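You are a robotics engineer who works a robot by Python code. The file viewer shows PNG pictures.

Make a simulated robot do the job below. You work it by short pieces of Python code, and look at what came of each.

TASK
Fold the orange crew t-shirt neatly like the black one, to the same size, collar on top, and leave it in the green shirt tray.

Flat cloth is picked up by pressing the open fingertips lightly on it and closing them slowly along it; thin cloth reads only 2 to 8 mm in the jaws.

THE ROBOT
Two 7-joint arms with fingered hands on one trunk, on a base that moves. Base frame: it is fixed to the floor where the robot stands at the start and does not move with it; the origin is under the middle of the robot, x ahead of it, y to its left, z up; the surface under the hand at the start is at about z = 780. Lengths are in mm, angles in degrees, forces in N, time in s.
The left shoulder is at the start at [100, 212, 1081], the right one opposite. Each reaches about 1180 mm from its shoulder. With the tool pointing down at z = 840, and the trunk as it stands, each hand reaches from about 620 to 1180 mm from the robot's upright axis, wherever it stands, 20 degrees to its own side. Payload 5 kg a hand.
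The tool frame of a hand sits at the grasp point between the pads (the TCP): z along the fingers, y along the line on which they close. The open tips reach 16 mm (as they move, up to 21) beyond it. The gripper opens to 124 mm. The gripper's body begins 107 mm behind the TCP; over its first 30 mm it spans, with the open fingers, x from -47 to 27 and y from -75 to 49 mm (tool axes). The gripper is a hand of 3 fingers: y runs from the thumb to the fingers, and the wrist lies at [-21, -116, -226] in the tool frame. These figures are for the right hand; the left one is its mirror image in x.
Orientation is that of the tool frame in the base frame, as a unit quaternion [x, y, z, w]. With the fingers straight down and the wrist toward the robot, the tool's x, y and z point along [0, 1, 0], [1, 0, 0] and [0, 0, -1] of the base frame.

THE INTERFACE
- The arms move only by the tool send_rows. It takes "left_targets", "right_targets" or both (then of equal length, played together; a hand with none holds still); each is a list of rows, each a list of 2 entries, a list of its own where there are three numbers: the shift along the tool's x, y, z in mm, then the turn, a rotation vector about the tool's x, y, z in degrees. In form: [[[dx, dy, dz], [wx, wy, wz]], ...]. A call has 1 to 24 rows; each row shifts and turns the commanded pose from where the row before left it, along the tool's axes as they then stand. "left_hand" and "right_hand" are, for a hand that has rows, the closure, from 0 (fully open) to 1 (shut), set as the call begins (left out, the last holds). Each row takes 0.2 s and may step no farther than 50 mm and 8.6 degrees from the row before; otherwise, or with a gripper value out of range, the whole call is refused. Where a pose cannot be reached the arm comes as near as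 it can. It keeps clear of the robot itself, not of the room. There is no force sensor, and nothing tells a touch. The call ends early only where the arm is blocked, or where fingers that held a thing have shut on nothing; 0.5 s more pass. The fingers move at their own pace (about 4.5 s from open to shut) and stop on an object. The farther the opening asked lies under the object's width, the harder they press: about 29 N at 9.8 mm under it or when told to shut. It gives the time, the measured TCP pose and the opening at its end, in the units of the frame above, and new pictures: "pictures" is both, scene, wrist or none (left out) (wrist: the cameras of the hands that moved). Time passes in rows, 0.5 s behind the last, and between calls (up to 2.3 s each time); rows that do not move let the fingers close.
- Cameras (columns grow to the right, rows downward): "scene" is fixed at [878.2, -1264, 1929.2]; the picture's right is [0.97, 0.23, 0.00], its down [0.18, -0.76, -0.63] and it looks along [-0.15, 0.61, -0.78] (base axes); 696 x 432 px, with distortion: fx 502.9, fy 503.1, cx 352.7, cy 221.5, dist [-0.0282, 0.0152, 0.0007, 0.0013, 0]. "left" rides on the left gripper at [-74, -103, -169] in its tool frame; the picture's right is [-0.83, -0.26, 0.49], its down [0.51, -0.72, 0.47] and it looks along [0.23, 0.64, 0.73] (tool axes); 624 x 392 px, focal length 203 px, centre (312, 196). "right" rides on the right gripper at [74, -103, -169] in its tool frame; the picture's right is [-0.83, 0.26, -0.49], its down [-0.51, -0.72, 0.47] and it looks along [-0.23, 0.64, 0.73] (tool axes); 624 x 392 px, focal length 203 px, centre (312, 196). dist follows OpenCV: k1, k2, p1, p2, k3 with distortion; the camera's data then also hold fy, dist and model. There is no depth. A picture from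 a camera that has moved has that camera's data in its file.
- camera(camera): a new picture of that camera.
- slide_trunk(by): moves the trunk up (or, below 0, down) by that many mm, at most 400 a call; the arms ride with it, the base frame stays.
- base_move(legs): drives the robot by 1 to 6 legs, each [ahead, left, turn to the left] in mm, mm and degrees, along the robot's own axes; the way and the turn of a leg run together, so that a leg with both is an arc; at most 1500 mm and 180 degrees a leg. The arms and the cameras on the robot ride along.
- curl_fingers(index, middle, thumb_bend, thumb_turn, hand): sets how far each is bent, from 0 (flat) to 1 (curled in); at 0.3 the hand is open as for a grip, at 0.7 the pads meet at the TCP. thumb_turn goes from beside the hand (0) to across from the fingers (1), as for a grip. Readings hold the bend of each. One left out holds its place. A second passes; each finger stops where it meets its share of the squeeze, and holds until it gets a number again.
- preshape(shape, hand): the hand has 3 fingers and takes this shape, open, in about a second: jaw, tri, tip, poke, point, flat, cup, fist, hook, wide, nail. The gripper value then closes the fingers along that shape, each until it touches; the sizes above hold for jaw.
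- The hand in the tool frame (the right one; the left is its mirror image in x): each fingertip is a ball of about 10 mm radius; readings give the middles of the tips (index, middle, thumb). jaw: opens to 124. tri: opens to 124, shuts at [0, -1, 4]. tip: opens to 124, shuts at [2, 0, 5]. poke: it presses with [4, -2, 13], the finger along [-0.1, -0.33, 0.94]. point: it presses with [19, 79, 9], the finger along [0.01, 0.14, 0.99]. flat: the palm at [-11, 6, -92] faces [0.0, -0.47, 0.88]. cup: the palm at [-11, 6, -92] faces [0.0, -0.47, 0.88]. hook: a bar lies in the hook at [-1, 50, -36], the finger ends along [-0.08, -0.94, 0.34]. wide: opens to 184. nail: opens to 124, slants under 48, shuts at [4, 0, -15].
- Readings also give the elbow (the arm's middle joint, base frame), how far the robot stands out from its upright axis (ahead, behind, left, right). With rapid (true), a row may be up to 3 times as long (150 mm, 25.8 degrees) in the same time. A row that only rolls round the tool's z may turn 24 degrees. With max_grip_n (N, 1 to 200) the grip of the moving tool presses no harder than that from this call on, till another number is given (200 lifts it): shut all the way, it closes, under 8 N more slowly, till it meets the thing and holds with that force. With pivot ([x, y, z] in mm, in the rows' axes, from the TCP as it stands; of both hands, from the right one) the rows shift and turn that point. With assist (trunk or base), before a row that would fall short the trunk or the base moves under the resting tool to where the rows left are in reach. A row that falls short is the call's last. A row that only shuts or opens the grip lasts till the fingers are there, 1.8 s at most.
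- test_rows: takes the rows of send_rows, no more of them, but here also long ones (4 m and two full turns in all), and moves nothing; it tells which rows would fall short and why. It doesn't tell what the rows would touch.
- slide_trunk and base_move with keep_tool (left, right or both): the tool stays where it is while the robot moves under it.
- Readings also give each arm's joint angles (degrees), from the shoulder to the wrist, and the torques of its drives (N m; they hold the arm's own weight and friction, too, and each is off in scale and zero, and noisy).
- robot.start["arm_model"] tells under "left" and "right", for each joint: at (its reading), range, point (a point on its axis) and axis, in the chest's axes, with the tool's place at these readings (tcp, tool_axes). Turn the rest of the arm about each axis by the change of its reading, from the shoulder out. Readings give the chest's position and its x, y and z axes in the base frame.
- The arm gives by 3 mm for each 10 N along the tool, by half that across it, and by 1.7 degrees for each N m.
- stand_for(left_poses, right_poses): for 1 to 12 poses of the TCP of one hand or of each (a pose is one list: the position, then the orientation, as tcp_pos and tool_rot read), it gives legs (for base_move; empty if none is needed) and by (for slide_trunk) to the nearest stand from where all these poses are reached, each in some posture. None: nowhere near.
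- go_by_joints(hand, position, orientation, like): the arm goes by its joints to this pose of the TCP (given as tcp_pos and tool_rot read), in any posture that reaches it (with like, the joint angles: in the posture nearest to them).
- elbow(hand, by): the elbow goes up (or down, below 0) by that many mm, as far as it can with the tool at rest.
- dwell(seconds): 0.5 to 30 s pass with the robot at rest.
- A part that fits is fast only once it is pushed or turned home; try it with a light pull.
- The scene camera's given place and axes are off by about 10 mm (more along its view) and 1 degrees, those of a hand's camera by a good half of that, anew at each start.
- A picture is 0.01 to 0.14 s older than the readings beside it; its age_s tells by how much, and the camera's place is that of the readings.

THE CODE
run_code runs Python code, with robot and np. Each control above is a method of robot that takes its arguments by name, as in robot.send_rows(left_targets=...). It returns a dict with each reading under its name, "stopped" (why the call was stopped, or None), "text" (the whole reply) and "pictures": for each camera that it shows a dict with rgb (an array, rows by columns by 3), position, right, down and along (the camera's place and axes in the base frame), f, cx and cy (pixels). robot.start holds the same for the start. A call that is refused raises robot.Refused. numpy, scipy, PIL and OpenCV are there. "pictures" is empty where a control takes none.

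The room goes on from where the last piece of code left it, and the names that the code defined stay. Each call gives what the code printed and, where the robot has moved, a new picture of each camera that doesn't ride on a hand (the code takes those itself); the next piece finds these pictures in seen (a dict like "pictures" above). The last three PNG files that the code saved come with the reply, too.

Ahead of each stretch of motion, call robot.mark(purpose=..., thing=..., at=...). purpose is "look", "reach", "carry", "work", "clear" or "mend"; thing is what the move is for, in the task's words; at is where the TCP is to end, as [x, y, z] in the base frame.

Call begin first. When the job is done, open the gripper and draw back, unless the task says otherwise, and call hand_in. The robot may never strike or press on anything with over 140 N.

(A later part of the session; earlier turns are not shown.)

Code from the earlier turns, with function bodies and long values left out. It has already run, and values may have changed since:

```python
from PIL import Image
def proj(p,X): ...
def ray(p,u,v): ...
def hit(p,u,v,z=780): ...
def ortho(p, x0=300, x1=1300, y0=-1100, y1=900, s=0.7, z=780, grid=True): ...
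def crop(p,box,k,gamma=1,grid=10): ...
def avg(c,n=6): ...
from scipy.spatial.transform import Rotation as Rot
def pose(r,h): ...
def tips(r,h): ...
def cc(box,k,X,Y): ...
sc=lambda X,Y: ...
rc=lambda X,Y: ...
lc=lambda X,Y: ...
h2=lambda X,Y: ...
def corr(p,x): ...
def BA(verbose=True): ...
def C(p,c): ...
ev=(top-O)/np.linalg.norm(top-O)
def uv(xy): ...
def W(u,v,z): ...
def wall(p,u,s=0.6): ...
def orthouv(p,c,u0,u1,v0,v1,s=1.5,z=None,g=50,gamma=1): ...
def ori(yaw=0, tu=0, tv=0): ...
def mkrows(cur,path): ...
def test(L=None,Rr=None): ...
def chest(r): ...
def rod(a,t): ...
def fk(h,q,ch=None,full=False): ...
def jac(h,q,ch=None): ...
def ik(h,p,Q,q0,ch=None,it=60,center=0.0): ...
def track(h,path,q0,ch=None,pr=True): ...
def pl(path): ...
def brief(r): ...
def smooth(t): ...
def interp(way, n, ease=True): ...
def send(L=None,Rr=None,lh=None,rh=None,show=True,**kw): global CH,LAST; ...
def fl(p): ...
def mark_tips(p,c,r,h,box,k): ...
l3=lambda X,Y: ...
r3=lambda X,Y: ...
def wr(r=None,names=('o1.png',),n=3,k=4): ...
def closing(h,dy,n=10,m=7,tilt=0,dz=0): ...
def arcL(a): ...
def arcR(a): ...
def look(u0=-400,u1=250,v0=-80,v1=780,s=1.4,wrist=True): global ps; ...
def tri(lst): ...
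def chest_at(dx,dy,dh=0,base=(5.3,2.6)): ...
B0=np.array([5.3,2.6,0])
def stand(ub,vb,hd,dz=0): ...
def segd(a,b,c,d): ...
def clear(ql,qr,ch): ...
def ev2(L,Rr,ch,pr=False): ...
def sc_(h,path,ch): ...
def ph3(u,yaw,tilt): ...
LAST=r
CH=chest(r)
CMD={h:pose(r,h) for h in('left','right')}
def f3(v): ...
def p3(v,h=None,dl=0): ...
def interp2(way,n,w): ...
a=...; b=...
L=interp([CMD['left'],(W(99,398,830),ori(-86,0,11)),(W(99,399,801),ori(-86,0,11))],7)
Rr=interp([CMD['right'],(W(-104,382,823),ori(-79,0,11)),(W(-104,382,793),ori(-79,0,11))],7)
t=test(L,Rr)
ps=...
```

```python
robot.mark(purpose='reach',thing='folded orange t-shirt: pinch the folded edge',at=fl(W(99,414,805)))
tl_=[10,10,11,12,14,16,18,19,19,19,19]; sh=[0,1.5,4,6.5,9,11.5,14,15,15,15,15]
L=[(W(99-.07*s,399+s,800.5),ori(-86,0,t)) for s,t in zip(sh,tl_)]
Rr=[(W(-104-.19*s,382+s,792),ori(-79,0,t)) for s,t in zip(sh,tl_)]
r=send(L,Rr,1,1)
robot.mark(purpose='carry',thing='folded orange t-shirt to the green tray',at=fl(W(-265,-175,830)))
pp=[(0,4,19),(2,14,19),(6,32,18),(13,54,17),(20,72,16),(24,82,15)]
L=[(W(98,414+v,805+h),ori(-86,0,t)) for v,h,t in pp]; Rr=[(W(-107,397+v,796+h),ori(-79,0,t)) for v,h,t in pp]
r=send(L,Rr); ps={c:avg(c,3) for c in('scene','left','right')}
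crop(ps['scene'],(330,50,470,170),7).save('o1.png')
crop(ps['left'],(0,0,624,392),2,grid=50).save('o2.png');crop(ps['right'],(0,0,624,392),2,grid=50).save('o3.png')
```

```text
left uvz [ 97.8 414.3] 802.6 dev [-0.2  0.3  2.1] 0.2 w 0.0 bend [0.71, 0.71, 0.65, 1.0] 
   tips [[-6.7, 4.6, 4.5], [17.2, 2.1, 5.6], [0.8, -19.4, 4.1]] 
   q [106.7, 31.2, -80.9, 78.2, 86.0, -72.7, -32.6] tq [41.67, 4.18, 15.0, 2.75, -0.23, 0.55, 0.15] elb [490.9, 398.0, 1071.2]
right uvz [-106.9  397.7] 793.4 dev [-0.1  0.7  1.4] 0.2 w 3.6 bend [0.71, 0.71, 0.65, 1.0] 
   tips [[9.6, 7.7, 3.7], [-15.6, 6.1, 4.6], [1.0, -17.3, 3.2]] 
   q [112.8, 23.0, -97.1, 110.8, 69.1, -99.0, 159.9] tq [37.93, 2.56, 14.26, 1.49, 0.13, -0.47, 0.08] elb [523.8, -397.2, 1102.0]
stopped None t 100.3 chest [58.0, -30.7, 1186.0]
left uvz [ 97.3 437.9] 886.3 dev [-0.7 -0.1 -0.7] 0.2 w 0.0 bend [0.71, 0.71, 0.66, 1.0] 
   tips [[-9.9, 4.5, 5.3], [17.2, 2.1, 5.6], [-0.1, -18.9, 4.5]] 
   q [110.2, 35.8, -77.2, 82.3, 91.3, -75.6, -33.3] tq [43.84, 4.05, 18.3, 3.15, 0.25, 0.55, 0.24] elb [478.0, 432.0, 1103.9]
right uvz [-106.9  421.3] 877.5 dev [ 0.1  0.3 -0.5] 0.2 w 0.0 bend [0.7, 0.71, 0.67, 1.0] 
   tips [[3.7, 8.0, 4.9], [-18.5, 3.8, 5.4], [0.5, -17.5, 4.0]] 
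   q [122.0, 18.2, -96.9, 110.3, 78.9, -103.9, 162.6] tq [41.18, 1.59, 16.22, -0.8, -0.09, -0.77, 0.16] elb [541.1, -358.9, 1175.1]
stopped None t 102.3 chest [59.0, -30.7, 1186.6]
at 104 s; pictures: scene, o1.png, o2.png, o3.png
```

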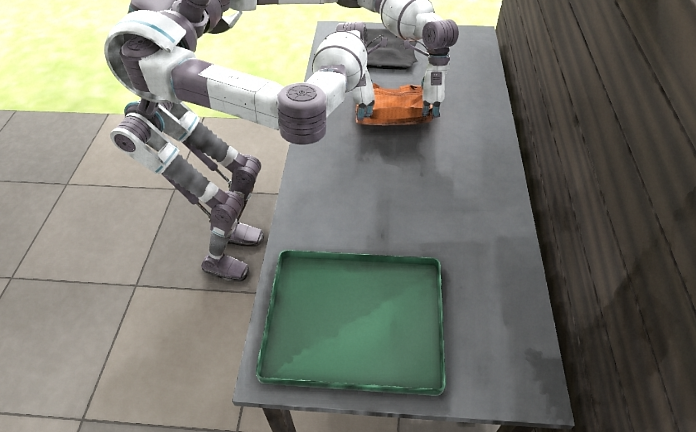

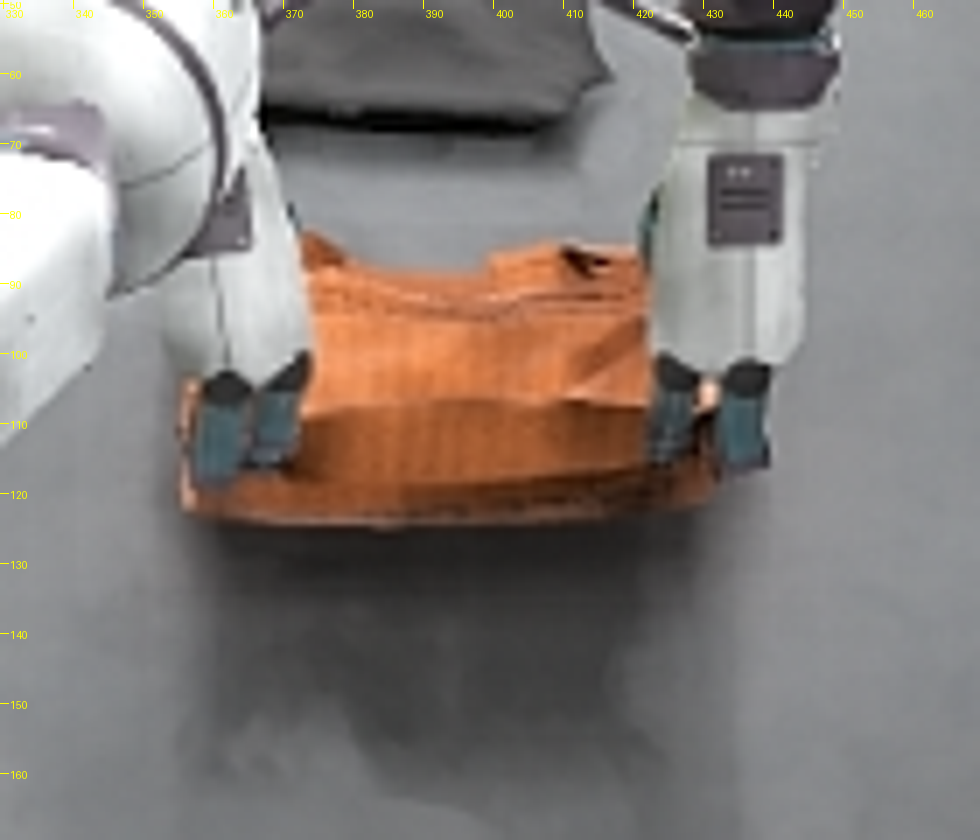

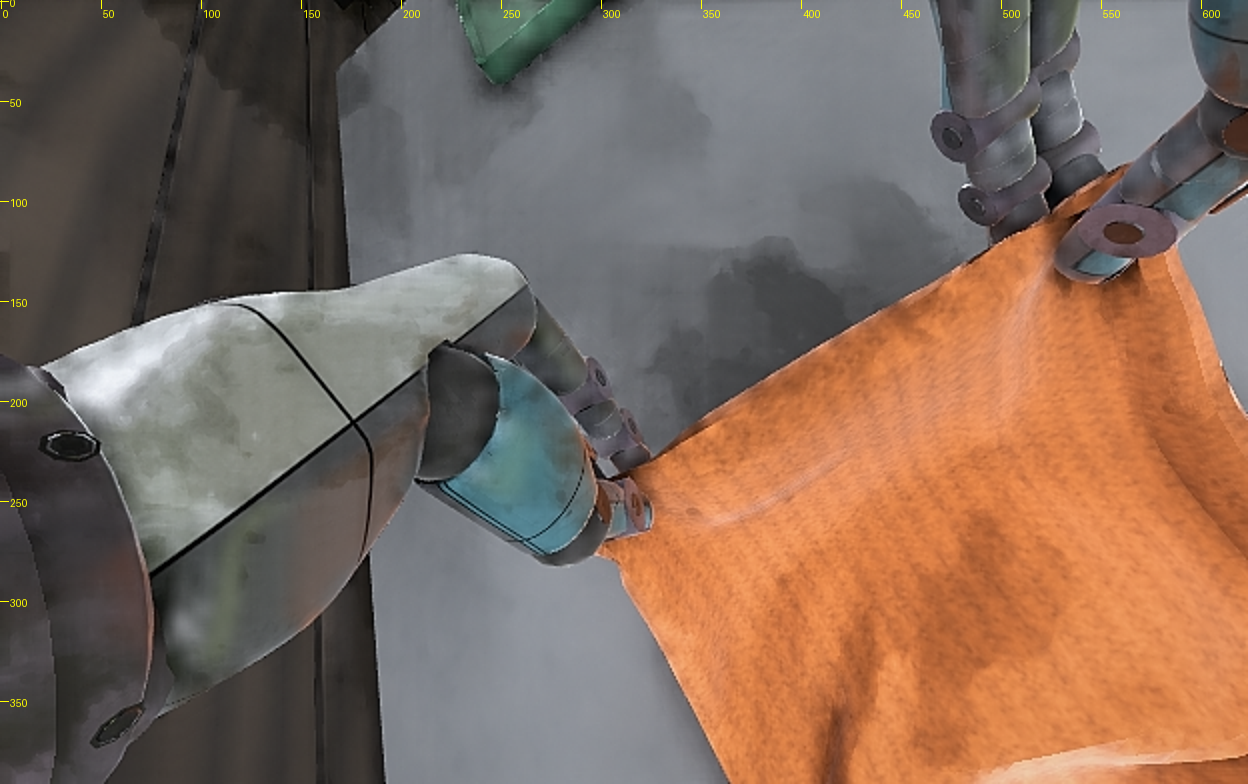

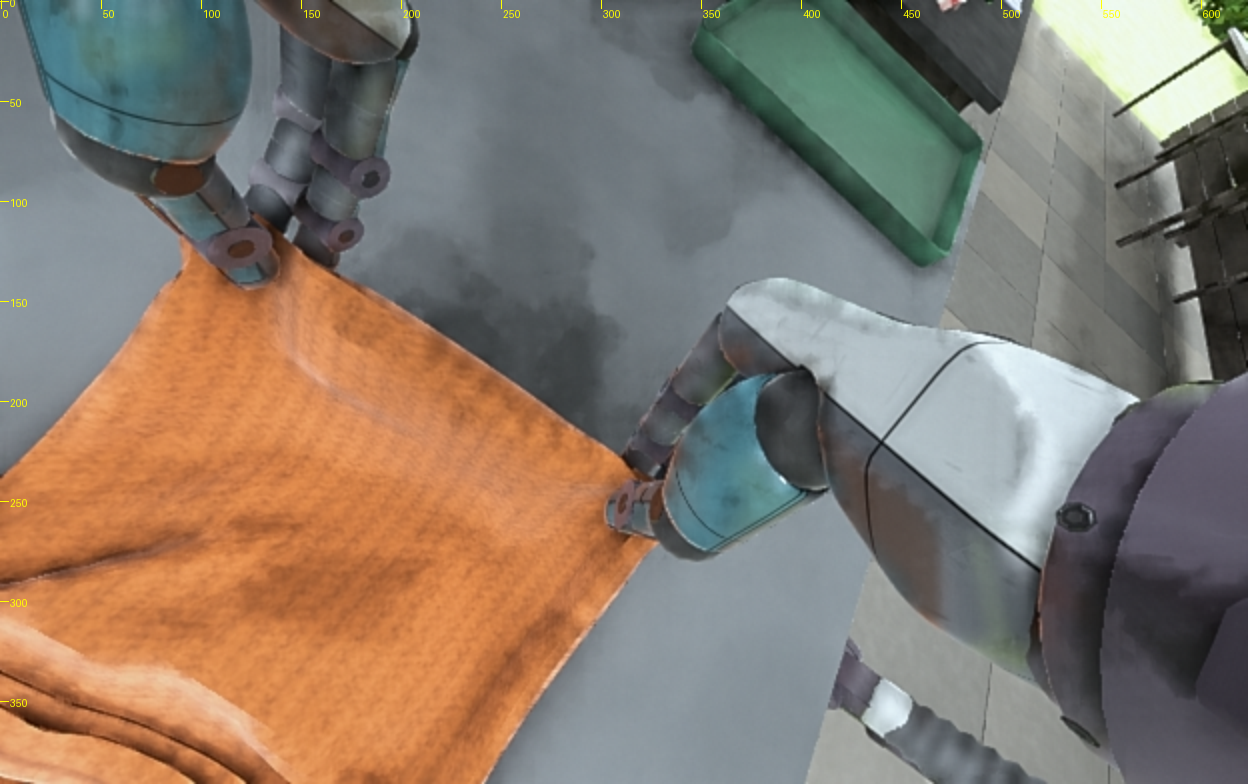

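```python
def pair(uc,vc,z,ang,a,sep=205.):
    d=np.array([np.cos(np.radians(ang)),np.sin(np.radians(ang))])*sep/2; T=Rot.from_rotvec([np.radians(a),0,0])
    return (W(uc+d[0],vc+d[1],z+4.5),ori(ang-90.7)*T),(W(uc-d[0],vc-d[1],z-4.5),ori(ang-83.7)*T)
def pathp(keys,n,w=.5):
    from scipy.interpolate import PchipInterpolator
    K=np.array(keys,float); d=np.linalg.norm(np.diff(K[:,:4]*[1,1,1,3],axis=0),axis=1); s=np.r_[0,np.cumsum(d)]; s/=s[-1]
    t=np.arange(1,n+1)/n; t=np.clip((1-w)*t+w*smooth(t),0,1); X=PchipInterpolator(s,K)(t)
    PP=[pair(*x) for x in X]; return [p[0] for p in PP],[p[1] for p in PP]
CH0=CH; B0=np.array([*LAST['robot x, y, heading'][:2],0]) if 'robot x, y, heading' in LAST else B0; print(uv(B0))
for st in [(-845,-280,0),(-860,-200,-9),(-850,-130,-9),(-880,-200,-9)]:
    L,Rr=pathp([(215,-281,1150,90,-10),(0,-281,1030,90,-15),(-245,-281,825,90,-25)],5,0); L=[pair(215,-281,1180,90,-10)[0]]+L;Rr=[pair(215,-281,1180,90,-10)[1]]+Rr
    print(st,ev2(L,Rr,stand(*st)))
K0=(-4.5,429.5,882.5,4.7,15)
K1=(-10,440,1205,4.7,8); K2=(50,250,1215,90,-5)
L1,R1=pathp([K0,(-5,455,1040,4.7,12),K1],14,.6); L2,R2=pathp([K1,K2],9,0)
t=test(L1+L2,R1+R2)
if 'short' not in t['text']:
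    r=send(L1,R1); ps={c:avg(c,3) for c in('scene','left','right')}
    crop(ps['scene'],(320,0,490,170),6).save('o1.png')
    crop(ps['left'],(0,0,624,392),2,grid=50).save('o2.png');crop(ps['right'],(0,0,624,392),2,grid=50).save('o3.png')
```

```text
[-729.5402777   443.74384364]
(-845, -280, 0) [(0, 40, 41, 24, 1202), (0, 39, 42, 25, 1145), (0, 37, 39, 26, 1116), (0, 23, 23, 26, 1077), (0, 11, 11, 27, 1008), (0, 3, 4, 28, 865)]
(-860, -200, -9) [(0, 38, 29, 24, 1211), (0, 36, 46, 25, 1138), (0, 33, 46, 26, 1100), (0, 23, 30, 26, 1057), (0, 11, 17, 27, 996), (0, 4, 9, 28, 809)]
(-850, -130, -9) [(0, 38, 35, 24, 1218), (0, 34, 47, 25, 1131), (0, 30, 46, 26, 1094), (0, 25, 29, 26, 1056), (0, 14, 16, 27, 1012), (0, 8, 9, 28, 722)]
(-880, -200, -9) [(0, 40, 20, 24, 1214), (0, 37, 45, 25, 1139), (0, 34, 47, 26, 1097), (0, 26, 33, 26, 1053), (0, 13, 20, 27, 993), (0, 6, 11, 28, 835)]
every row is in reach
left fingertips at the last pose, as now bent (base frame): [[782.0, -11.0, 1214.0], [776.0, 14.0, 1214.0], [758.0, -6.0, 1213.0]]
right fingertips at the last pose, as now bent (base frame): [[815.0, -199.0, 1206.0], [817.0, -221.0, 1205.0], [791.0, -209.0, 1205.0]]
left uvz [ 91.5 447.9] 1209.0 dev [-0.7 -0.5 -0.5] 0.3 w 0.0 bend [0.71, 0.71, 0.66, 1.0] 
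   tips [[-9.9, 4.5, 5.3], [17.2, 2.1, 5.6], [-0.1, -18.9, 4.5]] 
   q [128.7, 33.4, -66.7, 74.3, 104.5, -93.5, -30.9] tq [44.51, 0.74, 15.98, 1.26, 0.28, 0.98, 0.28] elb [489.0, 416.2, 1242.9]
right uvz [-112.2  431.5] 1200.1 dev [-0.  -0.1 -0.4] 0.4 w 0.0 bend [0.7, 0.71, 0.67, 1.0] 
   tips [[3.7, 8.0, 4.9], [-18.5, 3.8, 5.4], [0.5, -17.5, 4.0]] 
   q [157.1, 12.7, -97.8, 98.2, 110.5, -111.6, 149.7] tq [37.32, 6.44, 13.76, -8.72, -0.22, -0.86, 0.2] elb [463.9, -313.0, 1449.1]
stopped None t 107.4 chest [58.9, -30.6, 1186.8]
at 108 s; pictures: scene, o1.png, o2.png, o3.png
```

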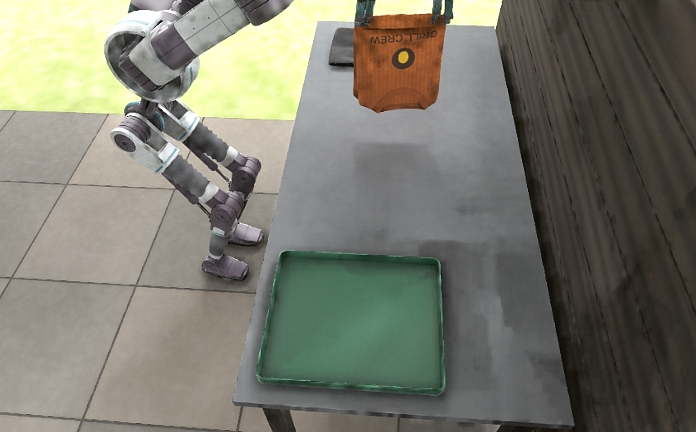

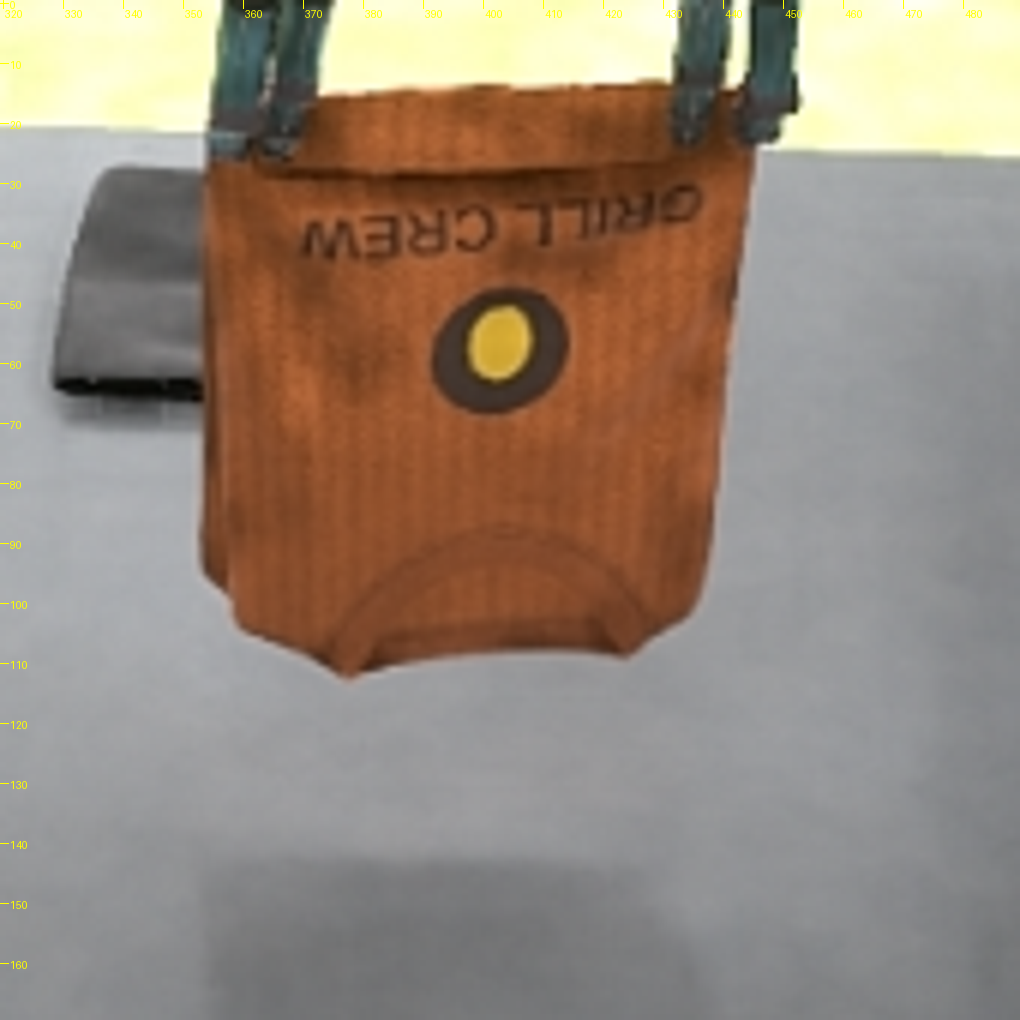

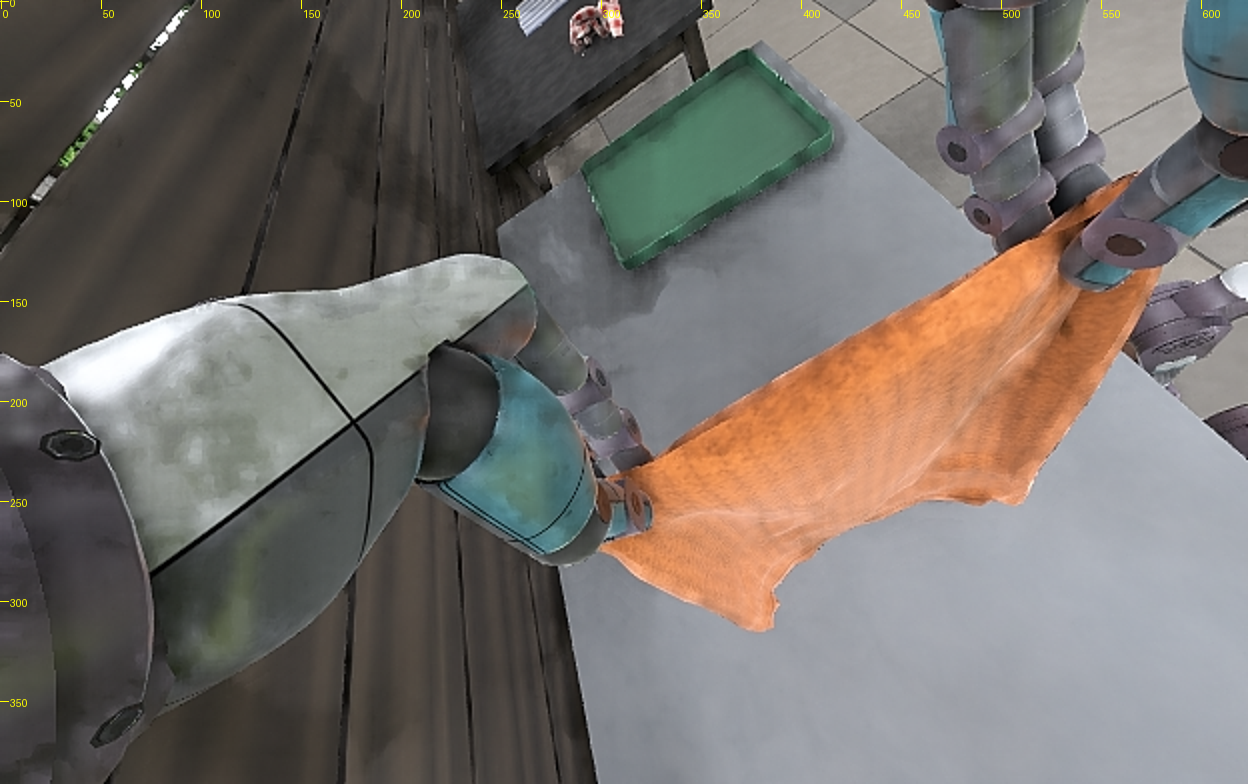

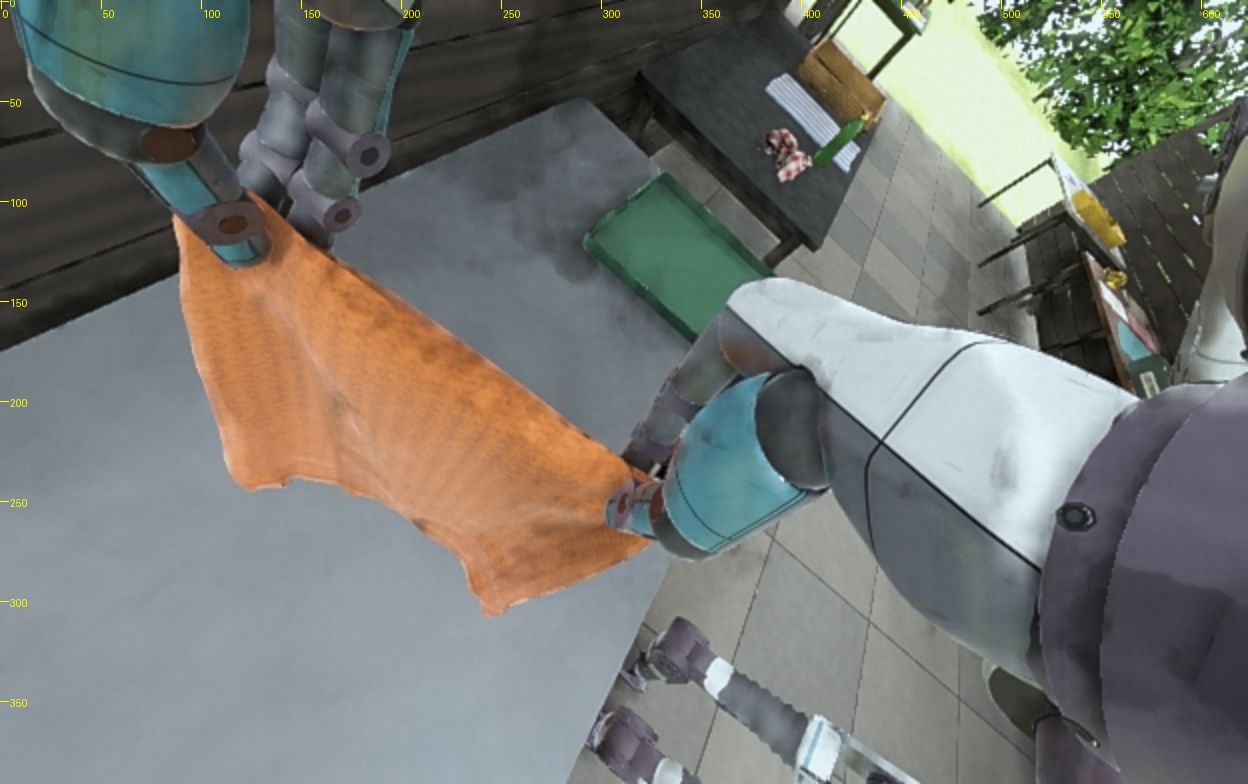

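```python
q=C(ps['scene'],'scene')
for px in[(378,112.5),(424,109.5),(359,104),(353.5,95)]:
    d=ray(q,*px); s=(432-uv(q['position'])[1])/(d[:2]@ev); X=q['position']+s*d; print(uv(X).round(),X[2].round())
r=robot.base_move(legs=[[-38,-655,0]]); LAST=r; CH=chest(r)
CMD={h:pose(r,h) for h in('left','right')}; brief(r); print(r['robot x, y, heading'],uv(np.array(r['robot x, y, heading'][:2])))
ps={c:avg(c,3) for c in('scene','left','right')}
crop(ps['left'],(0,0,624,392),2,grid=50).save('o2.png');crop(ps['right'],(0,0,624,392),2,grid=50).save('o3.png')
```

```text
[-67. 432.] 877.0
[ 82. 432.] 896.0
[-129.  432.] 908.0
[-147.  432.] 943.0
left uvz [ -41.9 -180.2] 1209.0 dev [0. 0. 0.] 0.0 w 0.0 bend [0.71, 0.71, 0.66, 1.0] 
   tips [[-9.9, 4.5, 5.3], [17.2, 2.1, 5.6], [-0.1, -18.9, 4.5]] 
   q [128.8, 33.3, -66.7, 74.2, 104.5, -93.6, -31.0] tq [44.15, 0.41, 16.34, 0.4, 0.32, 0.83, 0.19] elb [450.2, -227.0, 1242.9]
right uvz [-245.9 -198.3] 1200.2 dev [0. 0. 0.] 0.0 w 0.0 bend [0.7, 0.71, 0.67, 1.0] 
   tips [[3.7, 8.0, 4.9], [-18.5, 3.8, 5.4], [0.5, -17.5, 4.0]] 
   q [157.1, 12.6, -97.8, 98.2, 110.5, -111.6, 149.7] tq [37.46, 6.49, 14.09, -8.48, -0.12, -0.85, 0.2] elb [433.0, -955.9, 1449.1]
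stopped None t 114.4 chest [24.7, -679.8, 1186.7]
[-39.2, -677.7, 0.8] [-859.14202132 -188.85162587]
at 116 s; pictures: scene, o2.png, o3.png
```

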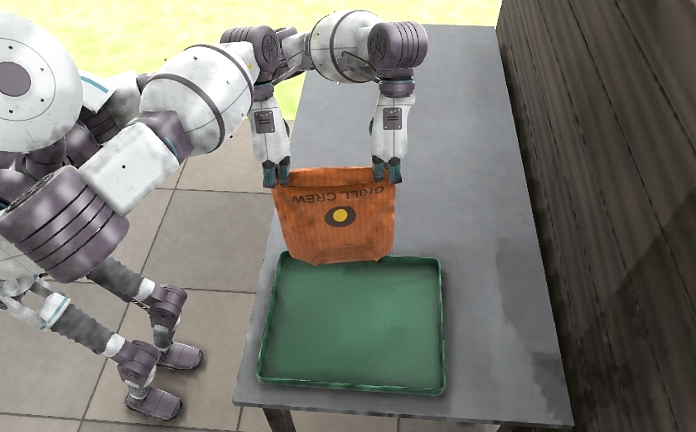

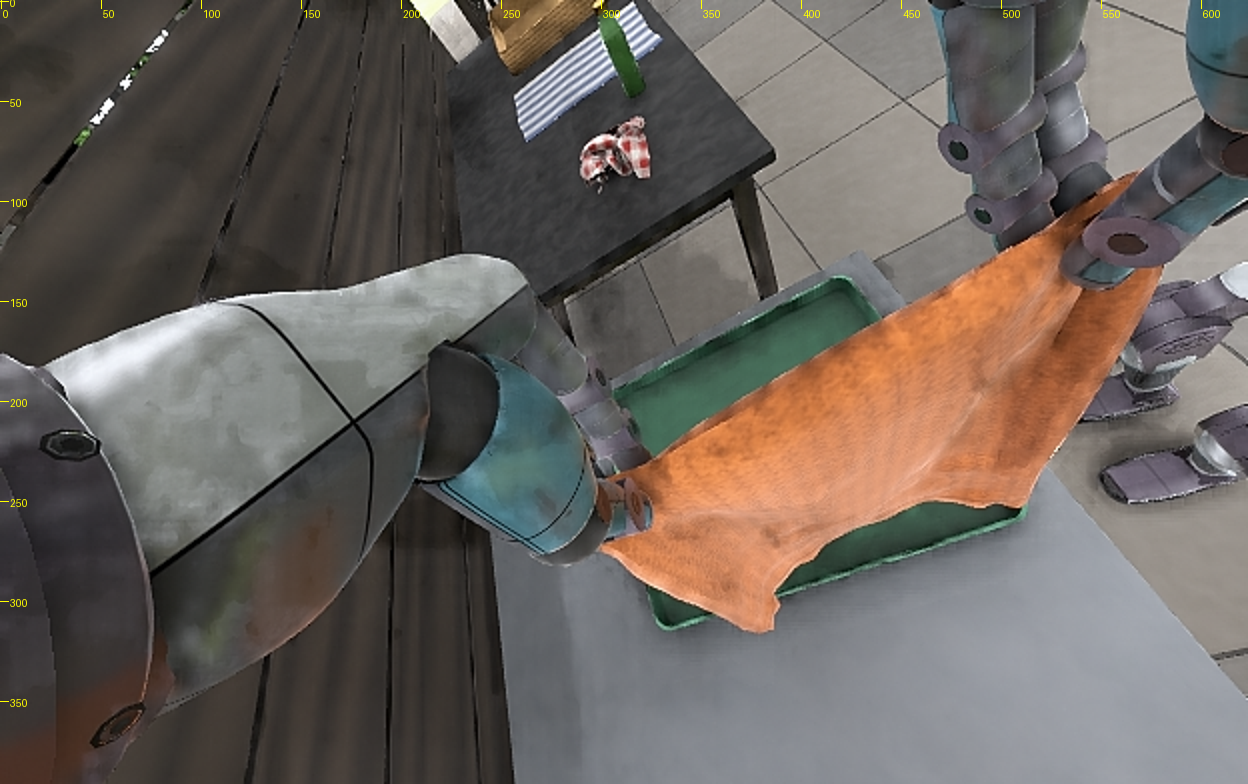

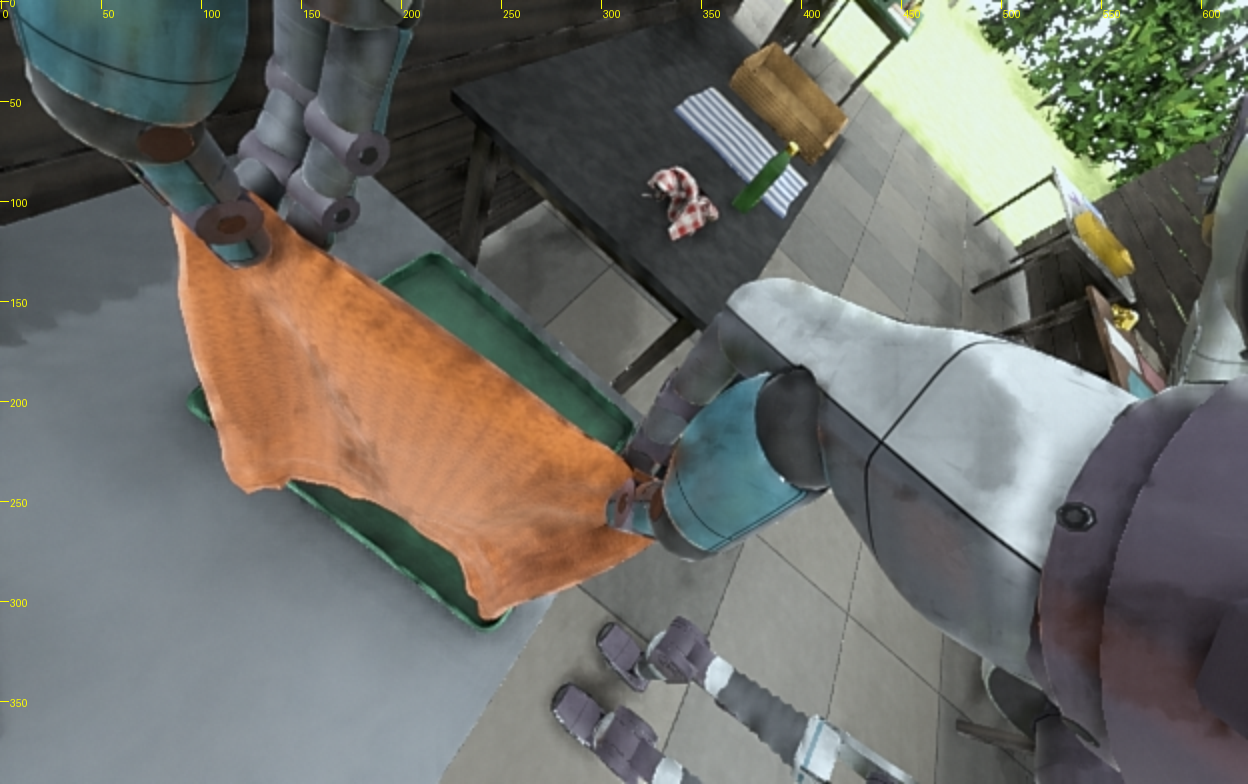

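```python
Kc=(-143.9,-189.2,1204.6,5.3,8); K2=(170,-281,1175,90,-8)
L2,R2=pathp([Kc,(30,-250,1200,55,0),K2],17,.7)
lay=[K2,(165,-281,1125,90,-10),(110,-281,1075,90,-12),(0,-281,995,90,-15),(-120,-281,912,90,-18),(-205,-281,852,90,-20),(-240,-281,830,90,-22)]
L3,R3=pathp(lay,7,0)
t=test(L2+L3,R2+R3)
if 'short' not in t['text']:
    r=send(L2,R2); ps={c:avg(c,3) for c in('scene','left','right')}
    crop(ps['scene'],(330,60,560,400),3).save('o1.png')
    crop(ps['left'],(0,0,624,392),2,grid=50).save('o2.png');crop(ps['right'],(0,0,624,392),2,grid=50).save('o3.png')
```

```text
every row is in reach
left fingertips at the last pose, as now bent (base frame): [[578.0, -580.0, 831.0], [573.0, -554.0, 830.0], [555.0, -574.0, 823.0]]
right fingertips at the last pose, as now bent (base frame): [[611.0, -768.0, 824.0], [613.0, -790.0, 822.0], [589.0, -777.0, 816.0]]
left uvz [ 170.3 -177.2] 1179.6 dev [0.3 1.3 0.1] 0.5 w 0.0 bend [0.71, 0.71, 0.66, 1.0] 
   tips [[-9.9, 4.5, 5.3], [17.2, 2.1, 5.6], [3.0, -16.6, 3.2]] 
   q [131.4, 27.2, -80.3, 64.6, 59.9, -74.2, 45.8] tq [49.28, 0.52, 16.27, 0.43, -1.17, 0.81, 0.37] elb [472.1, -276.0, 1258.0]
right uvz [ 169.6 -382.6] 1171.4 dev [-0.4  0.9  0.9] 0.3 w 0.0 bend [0.7, 0.71, 0.68, 1.0] 
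   tips [[10.6, 7.9, 5.1], [-17.4, 2.7, 5.5], [6.0, -16.5, 3.4]] 
   q [136.7, 16.9, -93.5, 51.1, 83.9, -57.9, 23.6] tq [54.24, 2.79, 13.53, -3.34, -0.53, 1.37, 0.32] elb [497.1, -989.9, 1297.2]
stopped None t 119.8 chest [24.3, -678.5, 1186.8]
at 122 s; pictures: scene, o1.png, o2.png, o3.png
```

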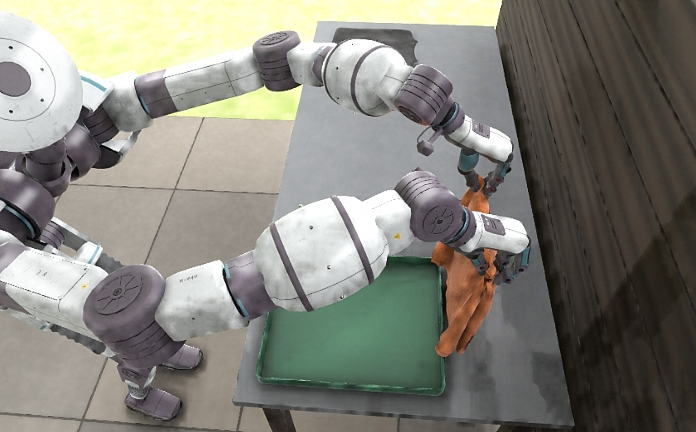

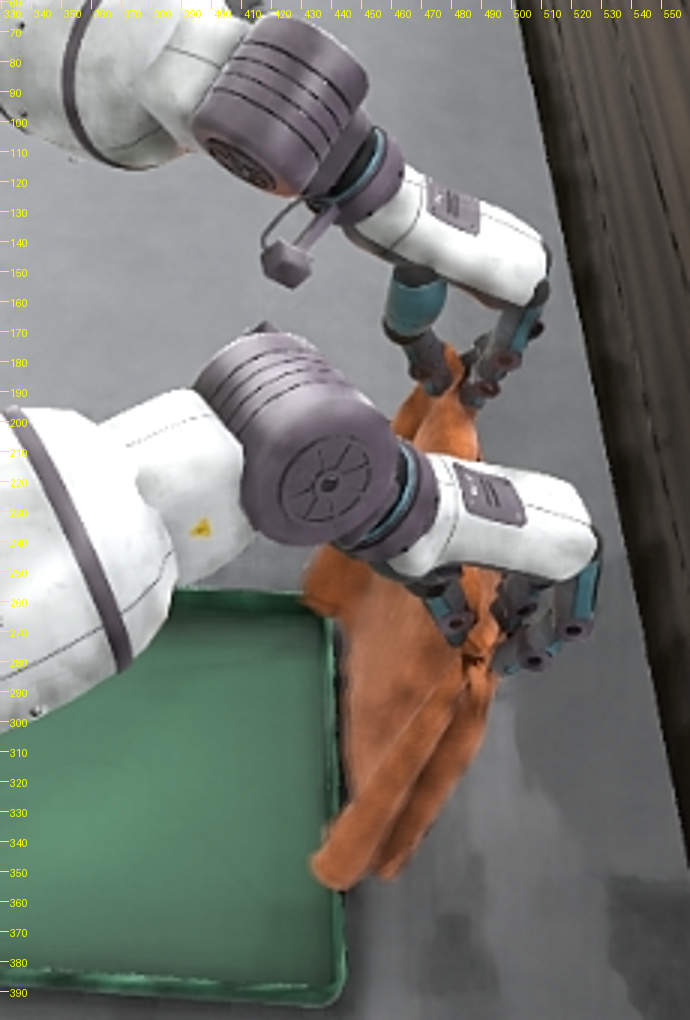

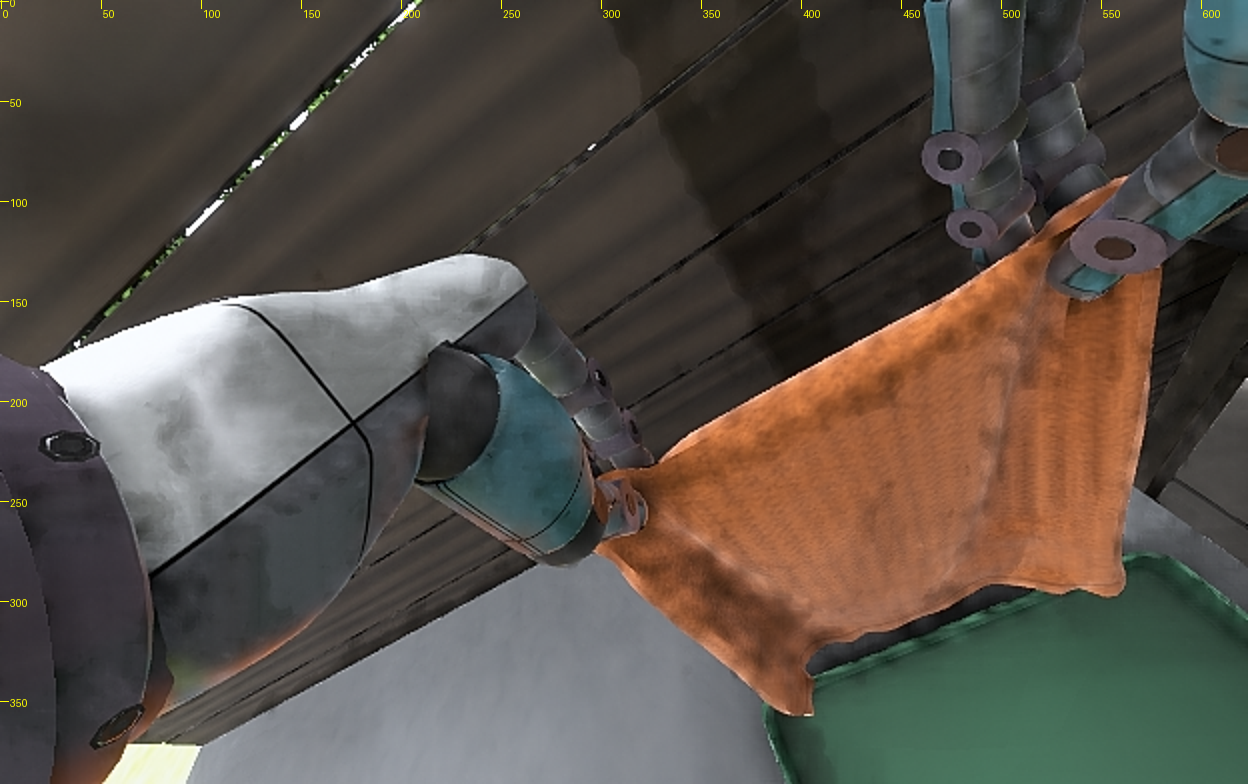

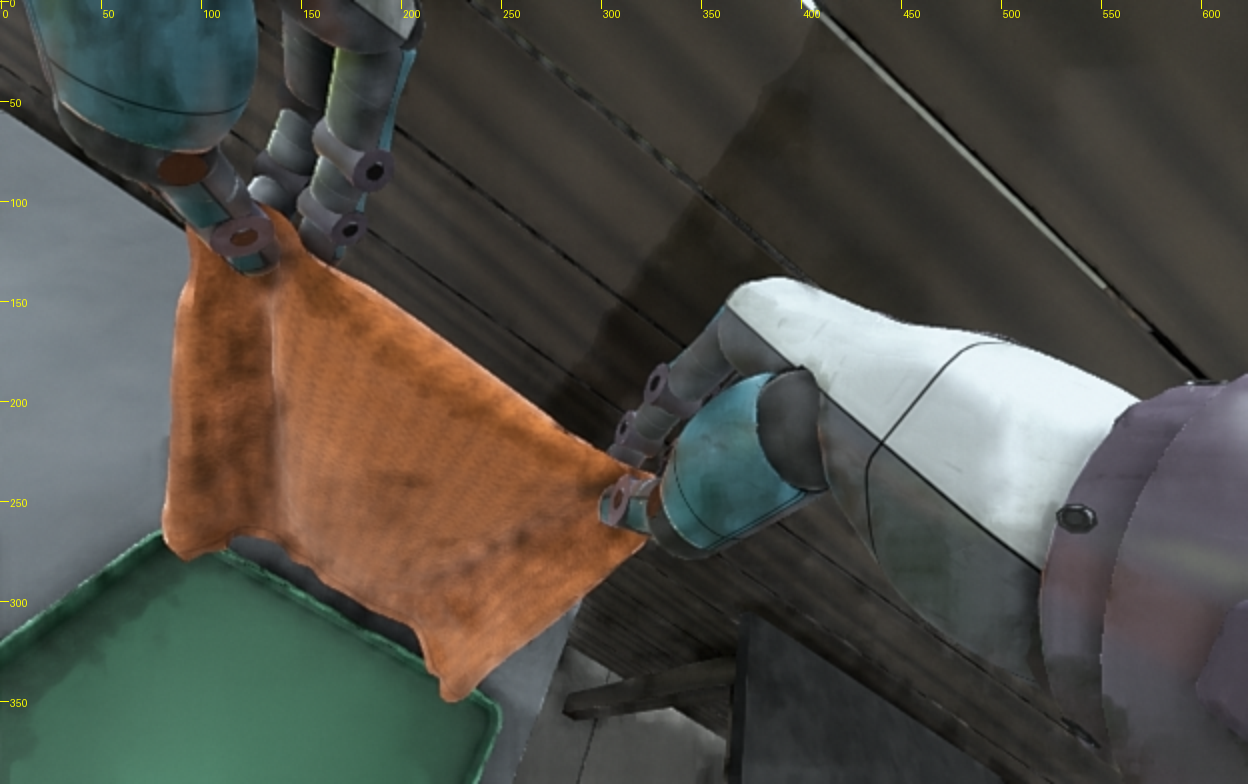

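```python
tri([(ps['left'],'left',402,356),(ps['right'],'right',94,280),(ps['scene'],'scene',433,262)])
tri([(ps['left'],'left',558,297),(ps['right'],'right',228,350),(ps['scene'],'scene',436,352)])
a=orthouv(ps['left'],'left',-100,250,-520,-40,s=2,z=785+35,g=20);b=orthouv(ps['right'],'right',-100,250,-520,-40,s=2,z=775+35,g=20)
Image.fromarray(np.hstack([a,b])).save('o1.png')
lay=[K2,(200,-281,1160,90,-10),(212,-281,1125,90,-12),(185,-281,1090,90,-13),(110,-281,1050,90,-14),(0,-281,985,90,-15),(-120,-281,912,90,-18),(-205,-281,852,90,-20),(-240,-281,830,90,-22)]
L3,R3=pathp(lay,24,0.3); test(L3,R3);
```

```text
[  95. -160.] 98 [array([ 0.2, -0.7]), array([-1.3, -0.1]), array([-0.1,  0.2])]
[  96. -403.] 97 [array([-1.7, -1.8]), array([-1.6,  2.8]), array([ 0.8, -0. ])]
every row is in reach
left fingertips at the last pose, as now bent (base frame): [[578.0, -579.0, 831.0], [573.0, -554.0, 830.0], [556.0, -570.0, 825.0]]
right fingertips at the last pose, as now bent (base frame): [[609.0, -761.0, 824.0], [612.0, -790.0, 822.0], [589.0, -773.0, 816.0]]
at 122 s; pictures: scene, o1.png
```

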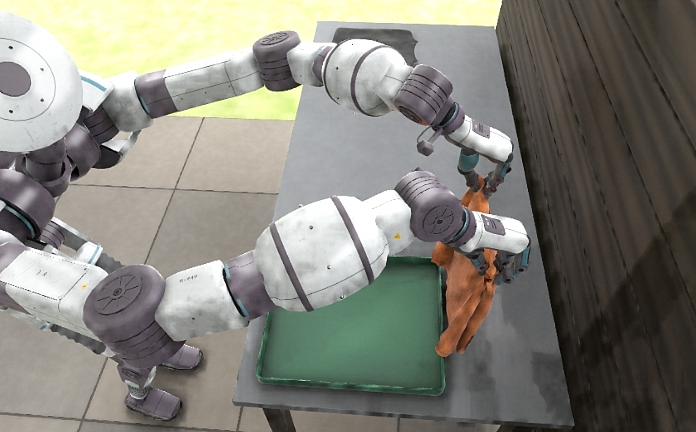

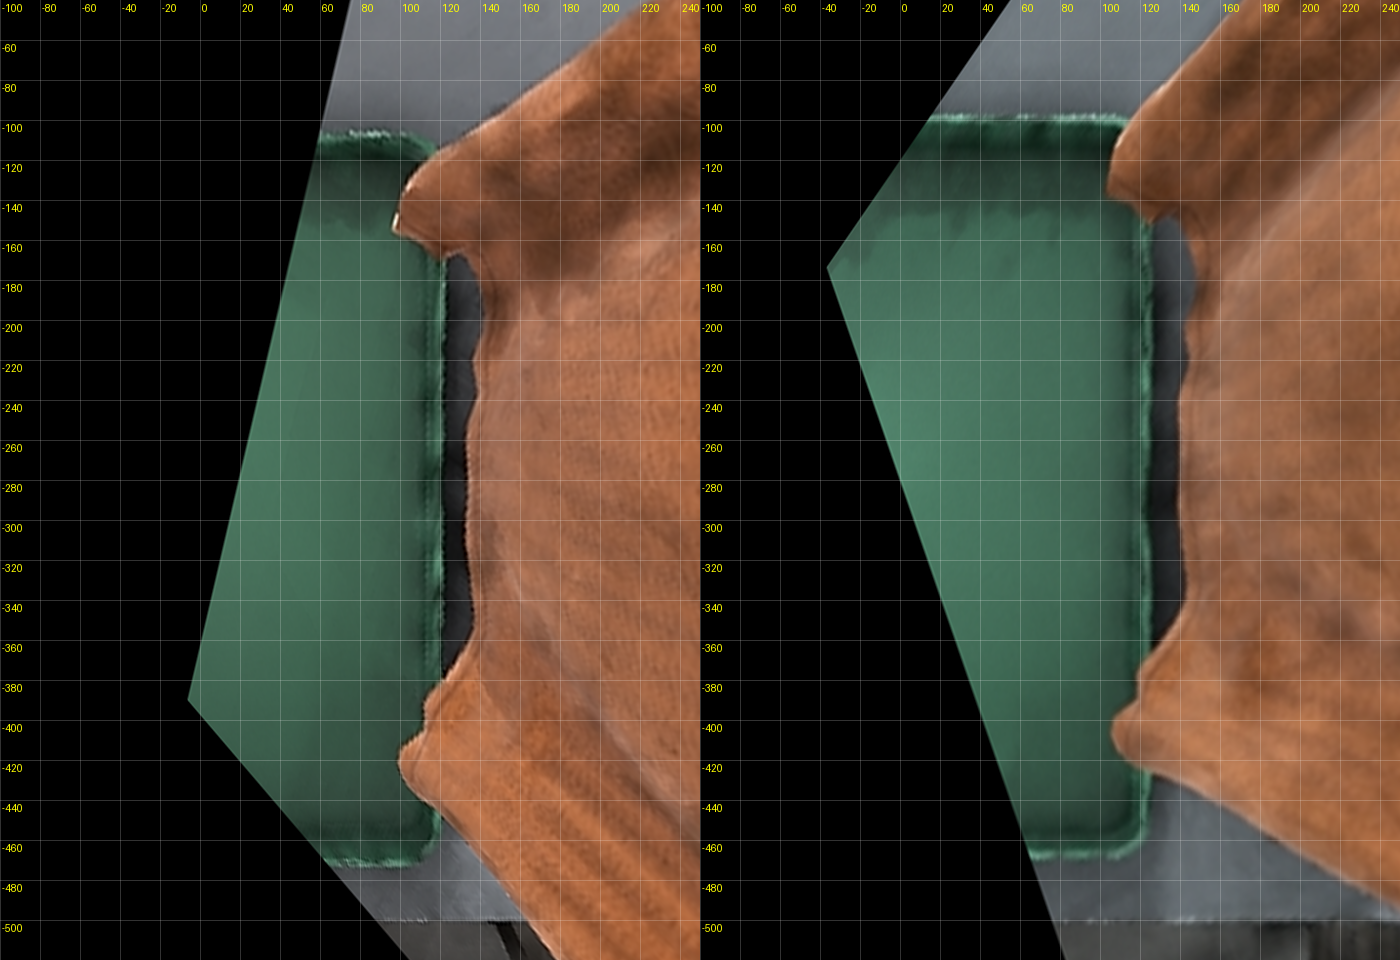

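```python
ks=[(176,1174,-9),(192,1170,-11),(212,1160,-13),(228,1146,-15),(232,1131,-16),(224,1114,-16),(208,1101,-16),(186,1094,-16),(160,1090,-16),(130,1085,-16),(98,1076,-16),(66,1062,-16),(34,1044,-16),(2,1021,-16),(-30,996,-17),(-60,970,-17),(-86,946,-18),(-106,928,-18),(-118,917,-18)]
PP=[pair(u,-281-3*min(1,i/6),z,90,a) for i,(u,z,a) in enumerate(ks)]; L=[p[0] for p in PP]; Rr=[p[1] for p in PP]
t=test(L,Rr)
if 'short' not in t['text']:
    r=send(L,Rr); ps={c:avg(c,3) for c in('scene','left','right')}
    crop(ps['scene'],(240,170,500,420),4).save('o1.png')
    crop(ps['left'],(0,0,624,392),2,grid=50).save('o2.png');crop(ps['right'],(0,0,624,392),2,grid=50).save('o3.png')
```

```text
every row is in reach
left fingertips at the last pose, as now bent (base frame): [[699.0, -564.0, 918.0], [693.0, -538.0, 917.0], [677.0, -555.0, 913.0]]
right fingertips at the last pose, as now bent (base frame): [[730.0, -745.0, 911.0], [733.0, -775.0, 909.0], [709.0, -757.0, 904.0]]
left uvz [-117.7 -180.5] 921.2 dev [ 0.3  1.  -0.3] 0.3 w 0.0 bend [0.71, 0.71, 0.66, 1.0] 
   tips [[-9.9, 4.5, 5.3], [19.2, 1.7, 4.7], [3.0, -16.6, 3.2]] 
   q [114.0, 47.2, -92.3, 125.5, 26.0, -85.0, 90.6] tq [34.05, 2.7, 17.65, 2.45, -1.53, -0.13, 0.32] elb [384.0, -136.1, 1129.9]
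right uvz [-117.5 -385.9] 913.3 dev [0.5 0.6 0.8] 0.2 w 0.0 bend [0.7, 0.71, 0.68, 1.0] 
   tips [[10.6, 7.9, 5.1], [-17.4, 2.7, 5.5], [6.0, -16.5, 3.4]] 
   q [124.2, 48.9, -104.5, 120.0, 29.9, -56.5, 80.1] tq [37.92, 1.92, 16.84, -1.04, -1.21, 0.24, 0.18] elb [388.0, -1224.0, 1185.0]
stopped None t 126.0 chest [24.4, -678.4, 1187.9]
at 126 s; pictures: scene, o1.png, o2.png, o3.png
```

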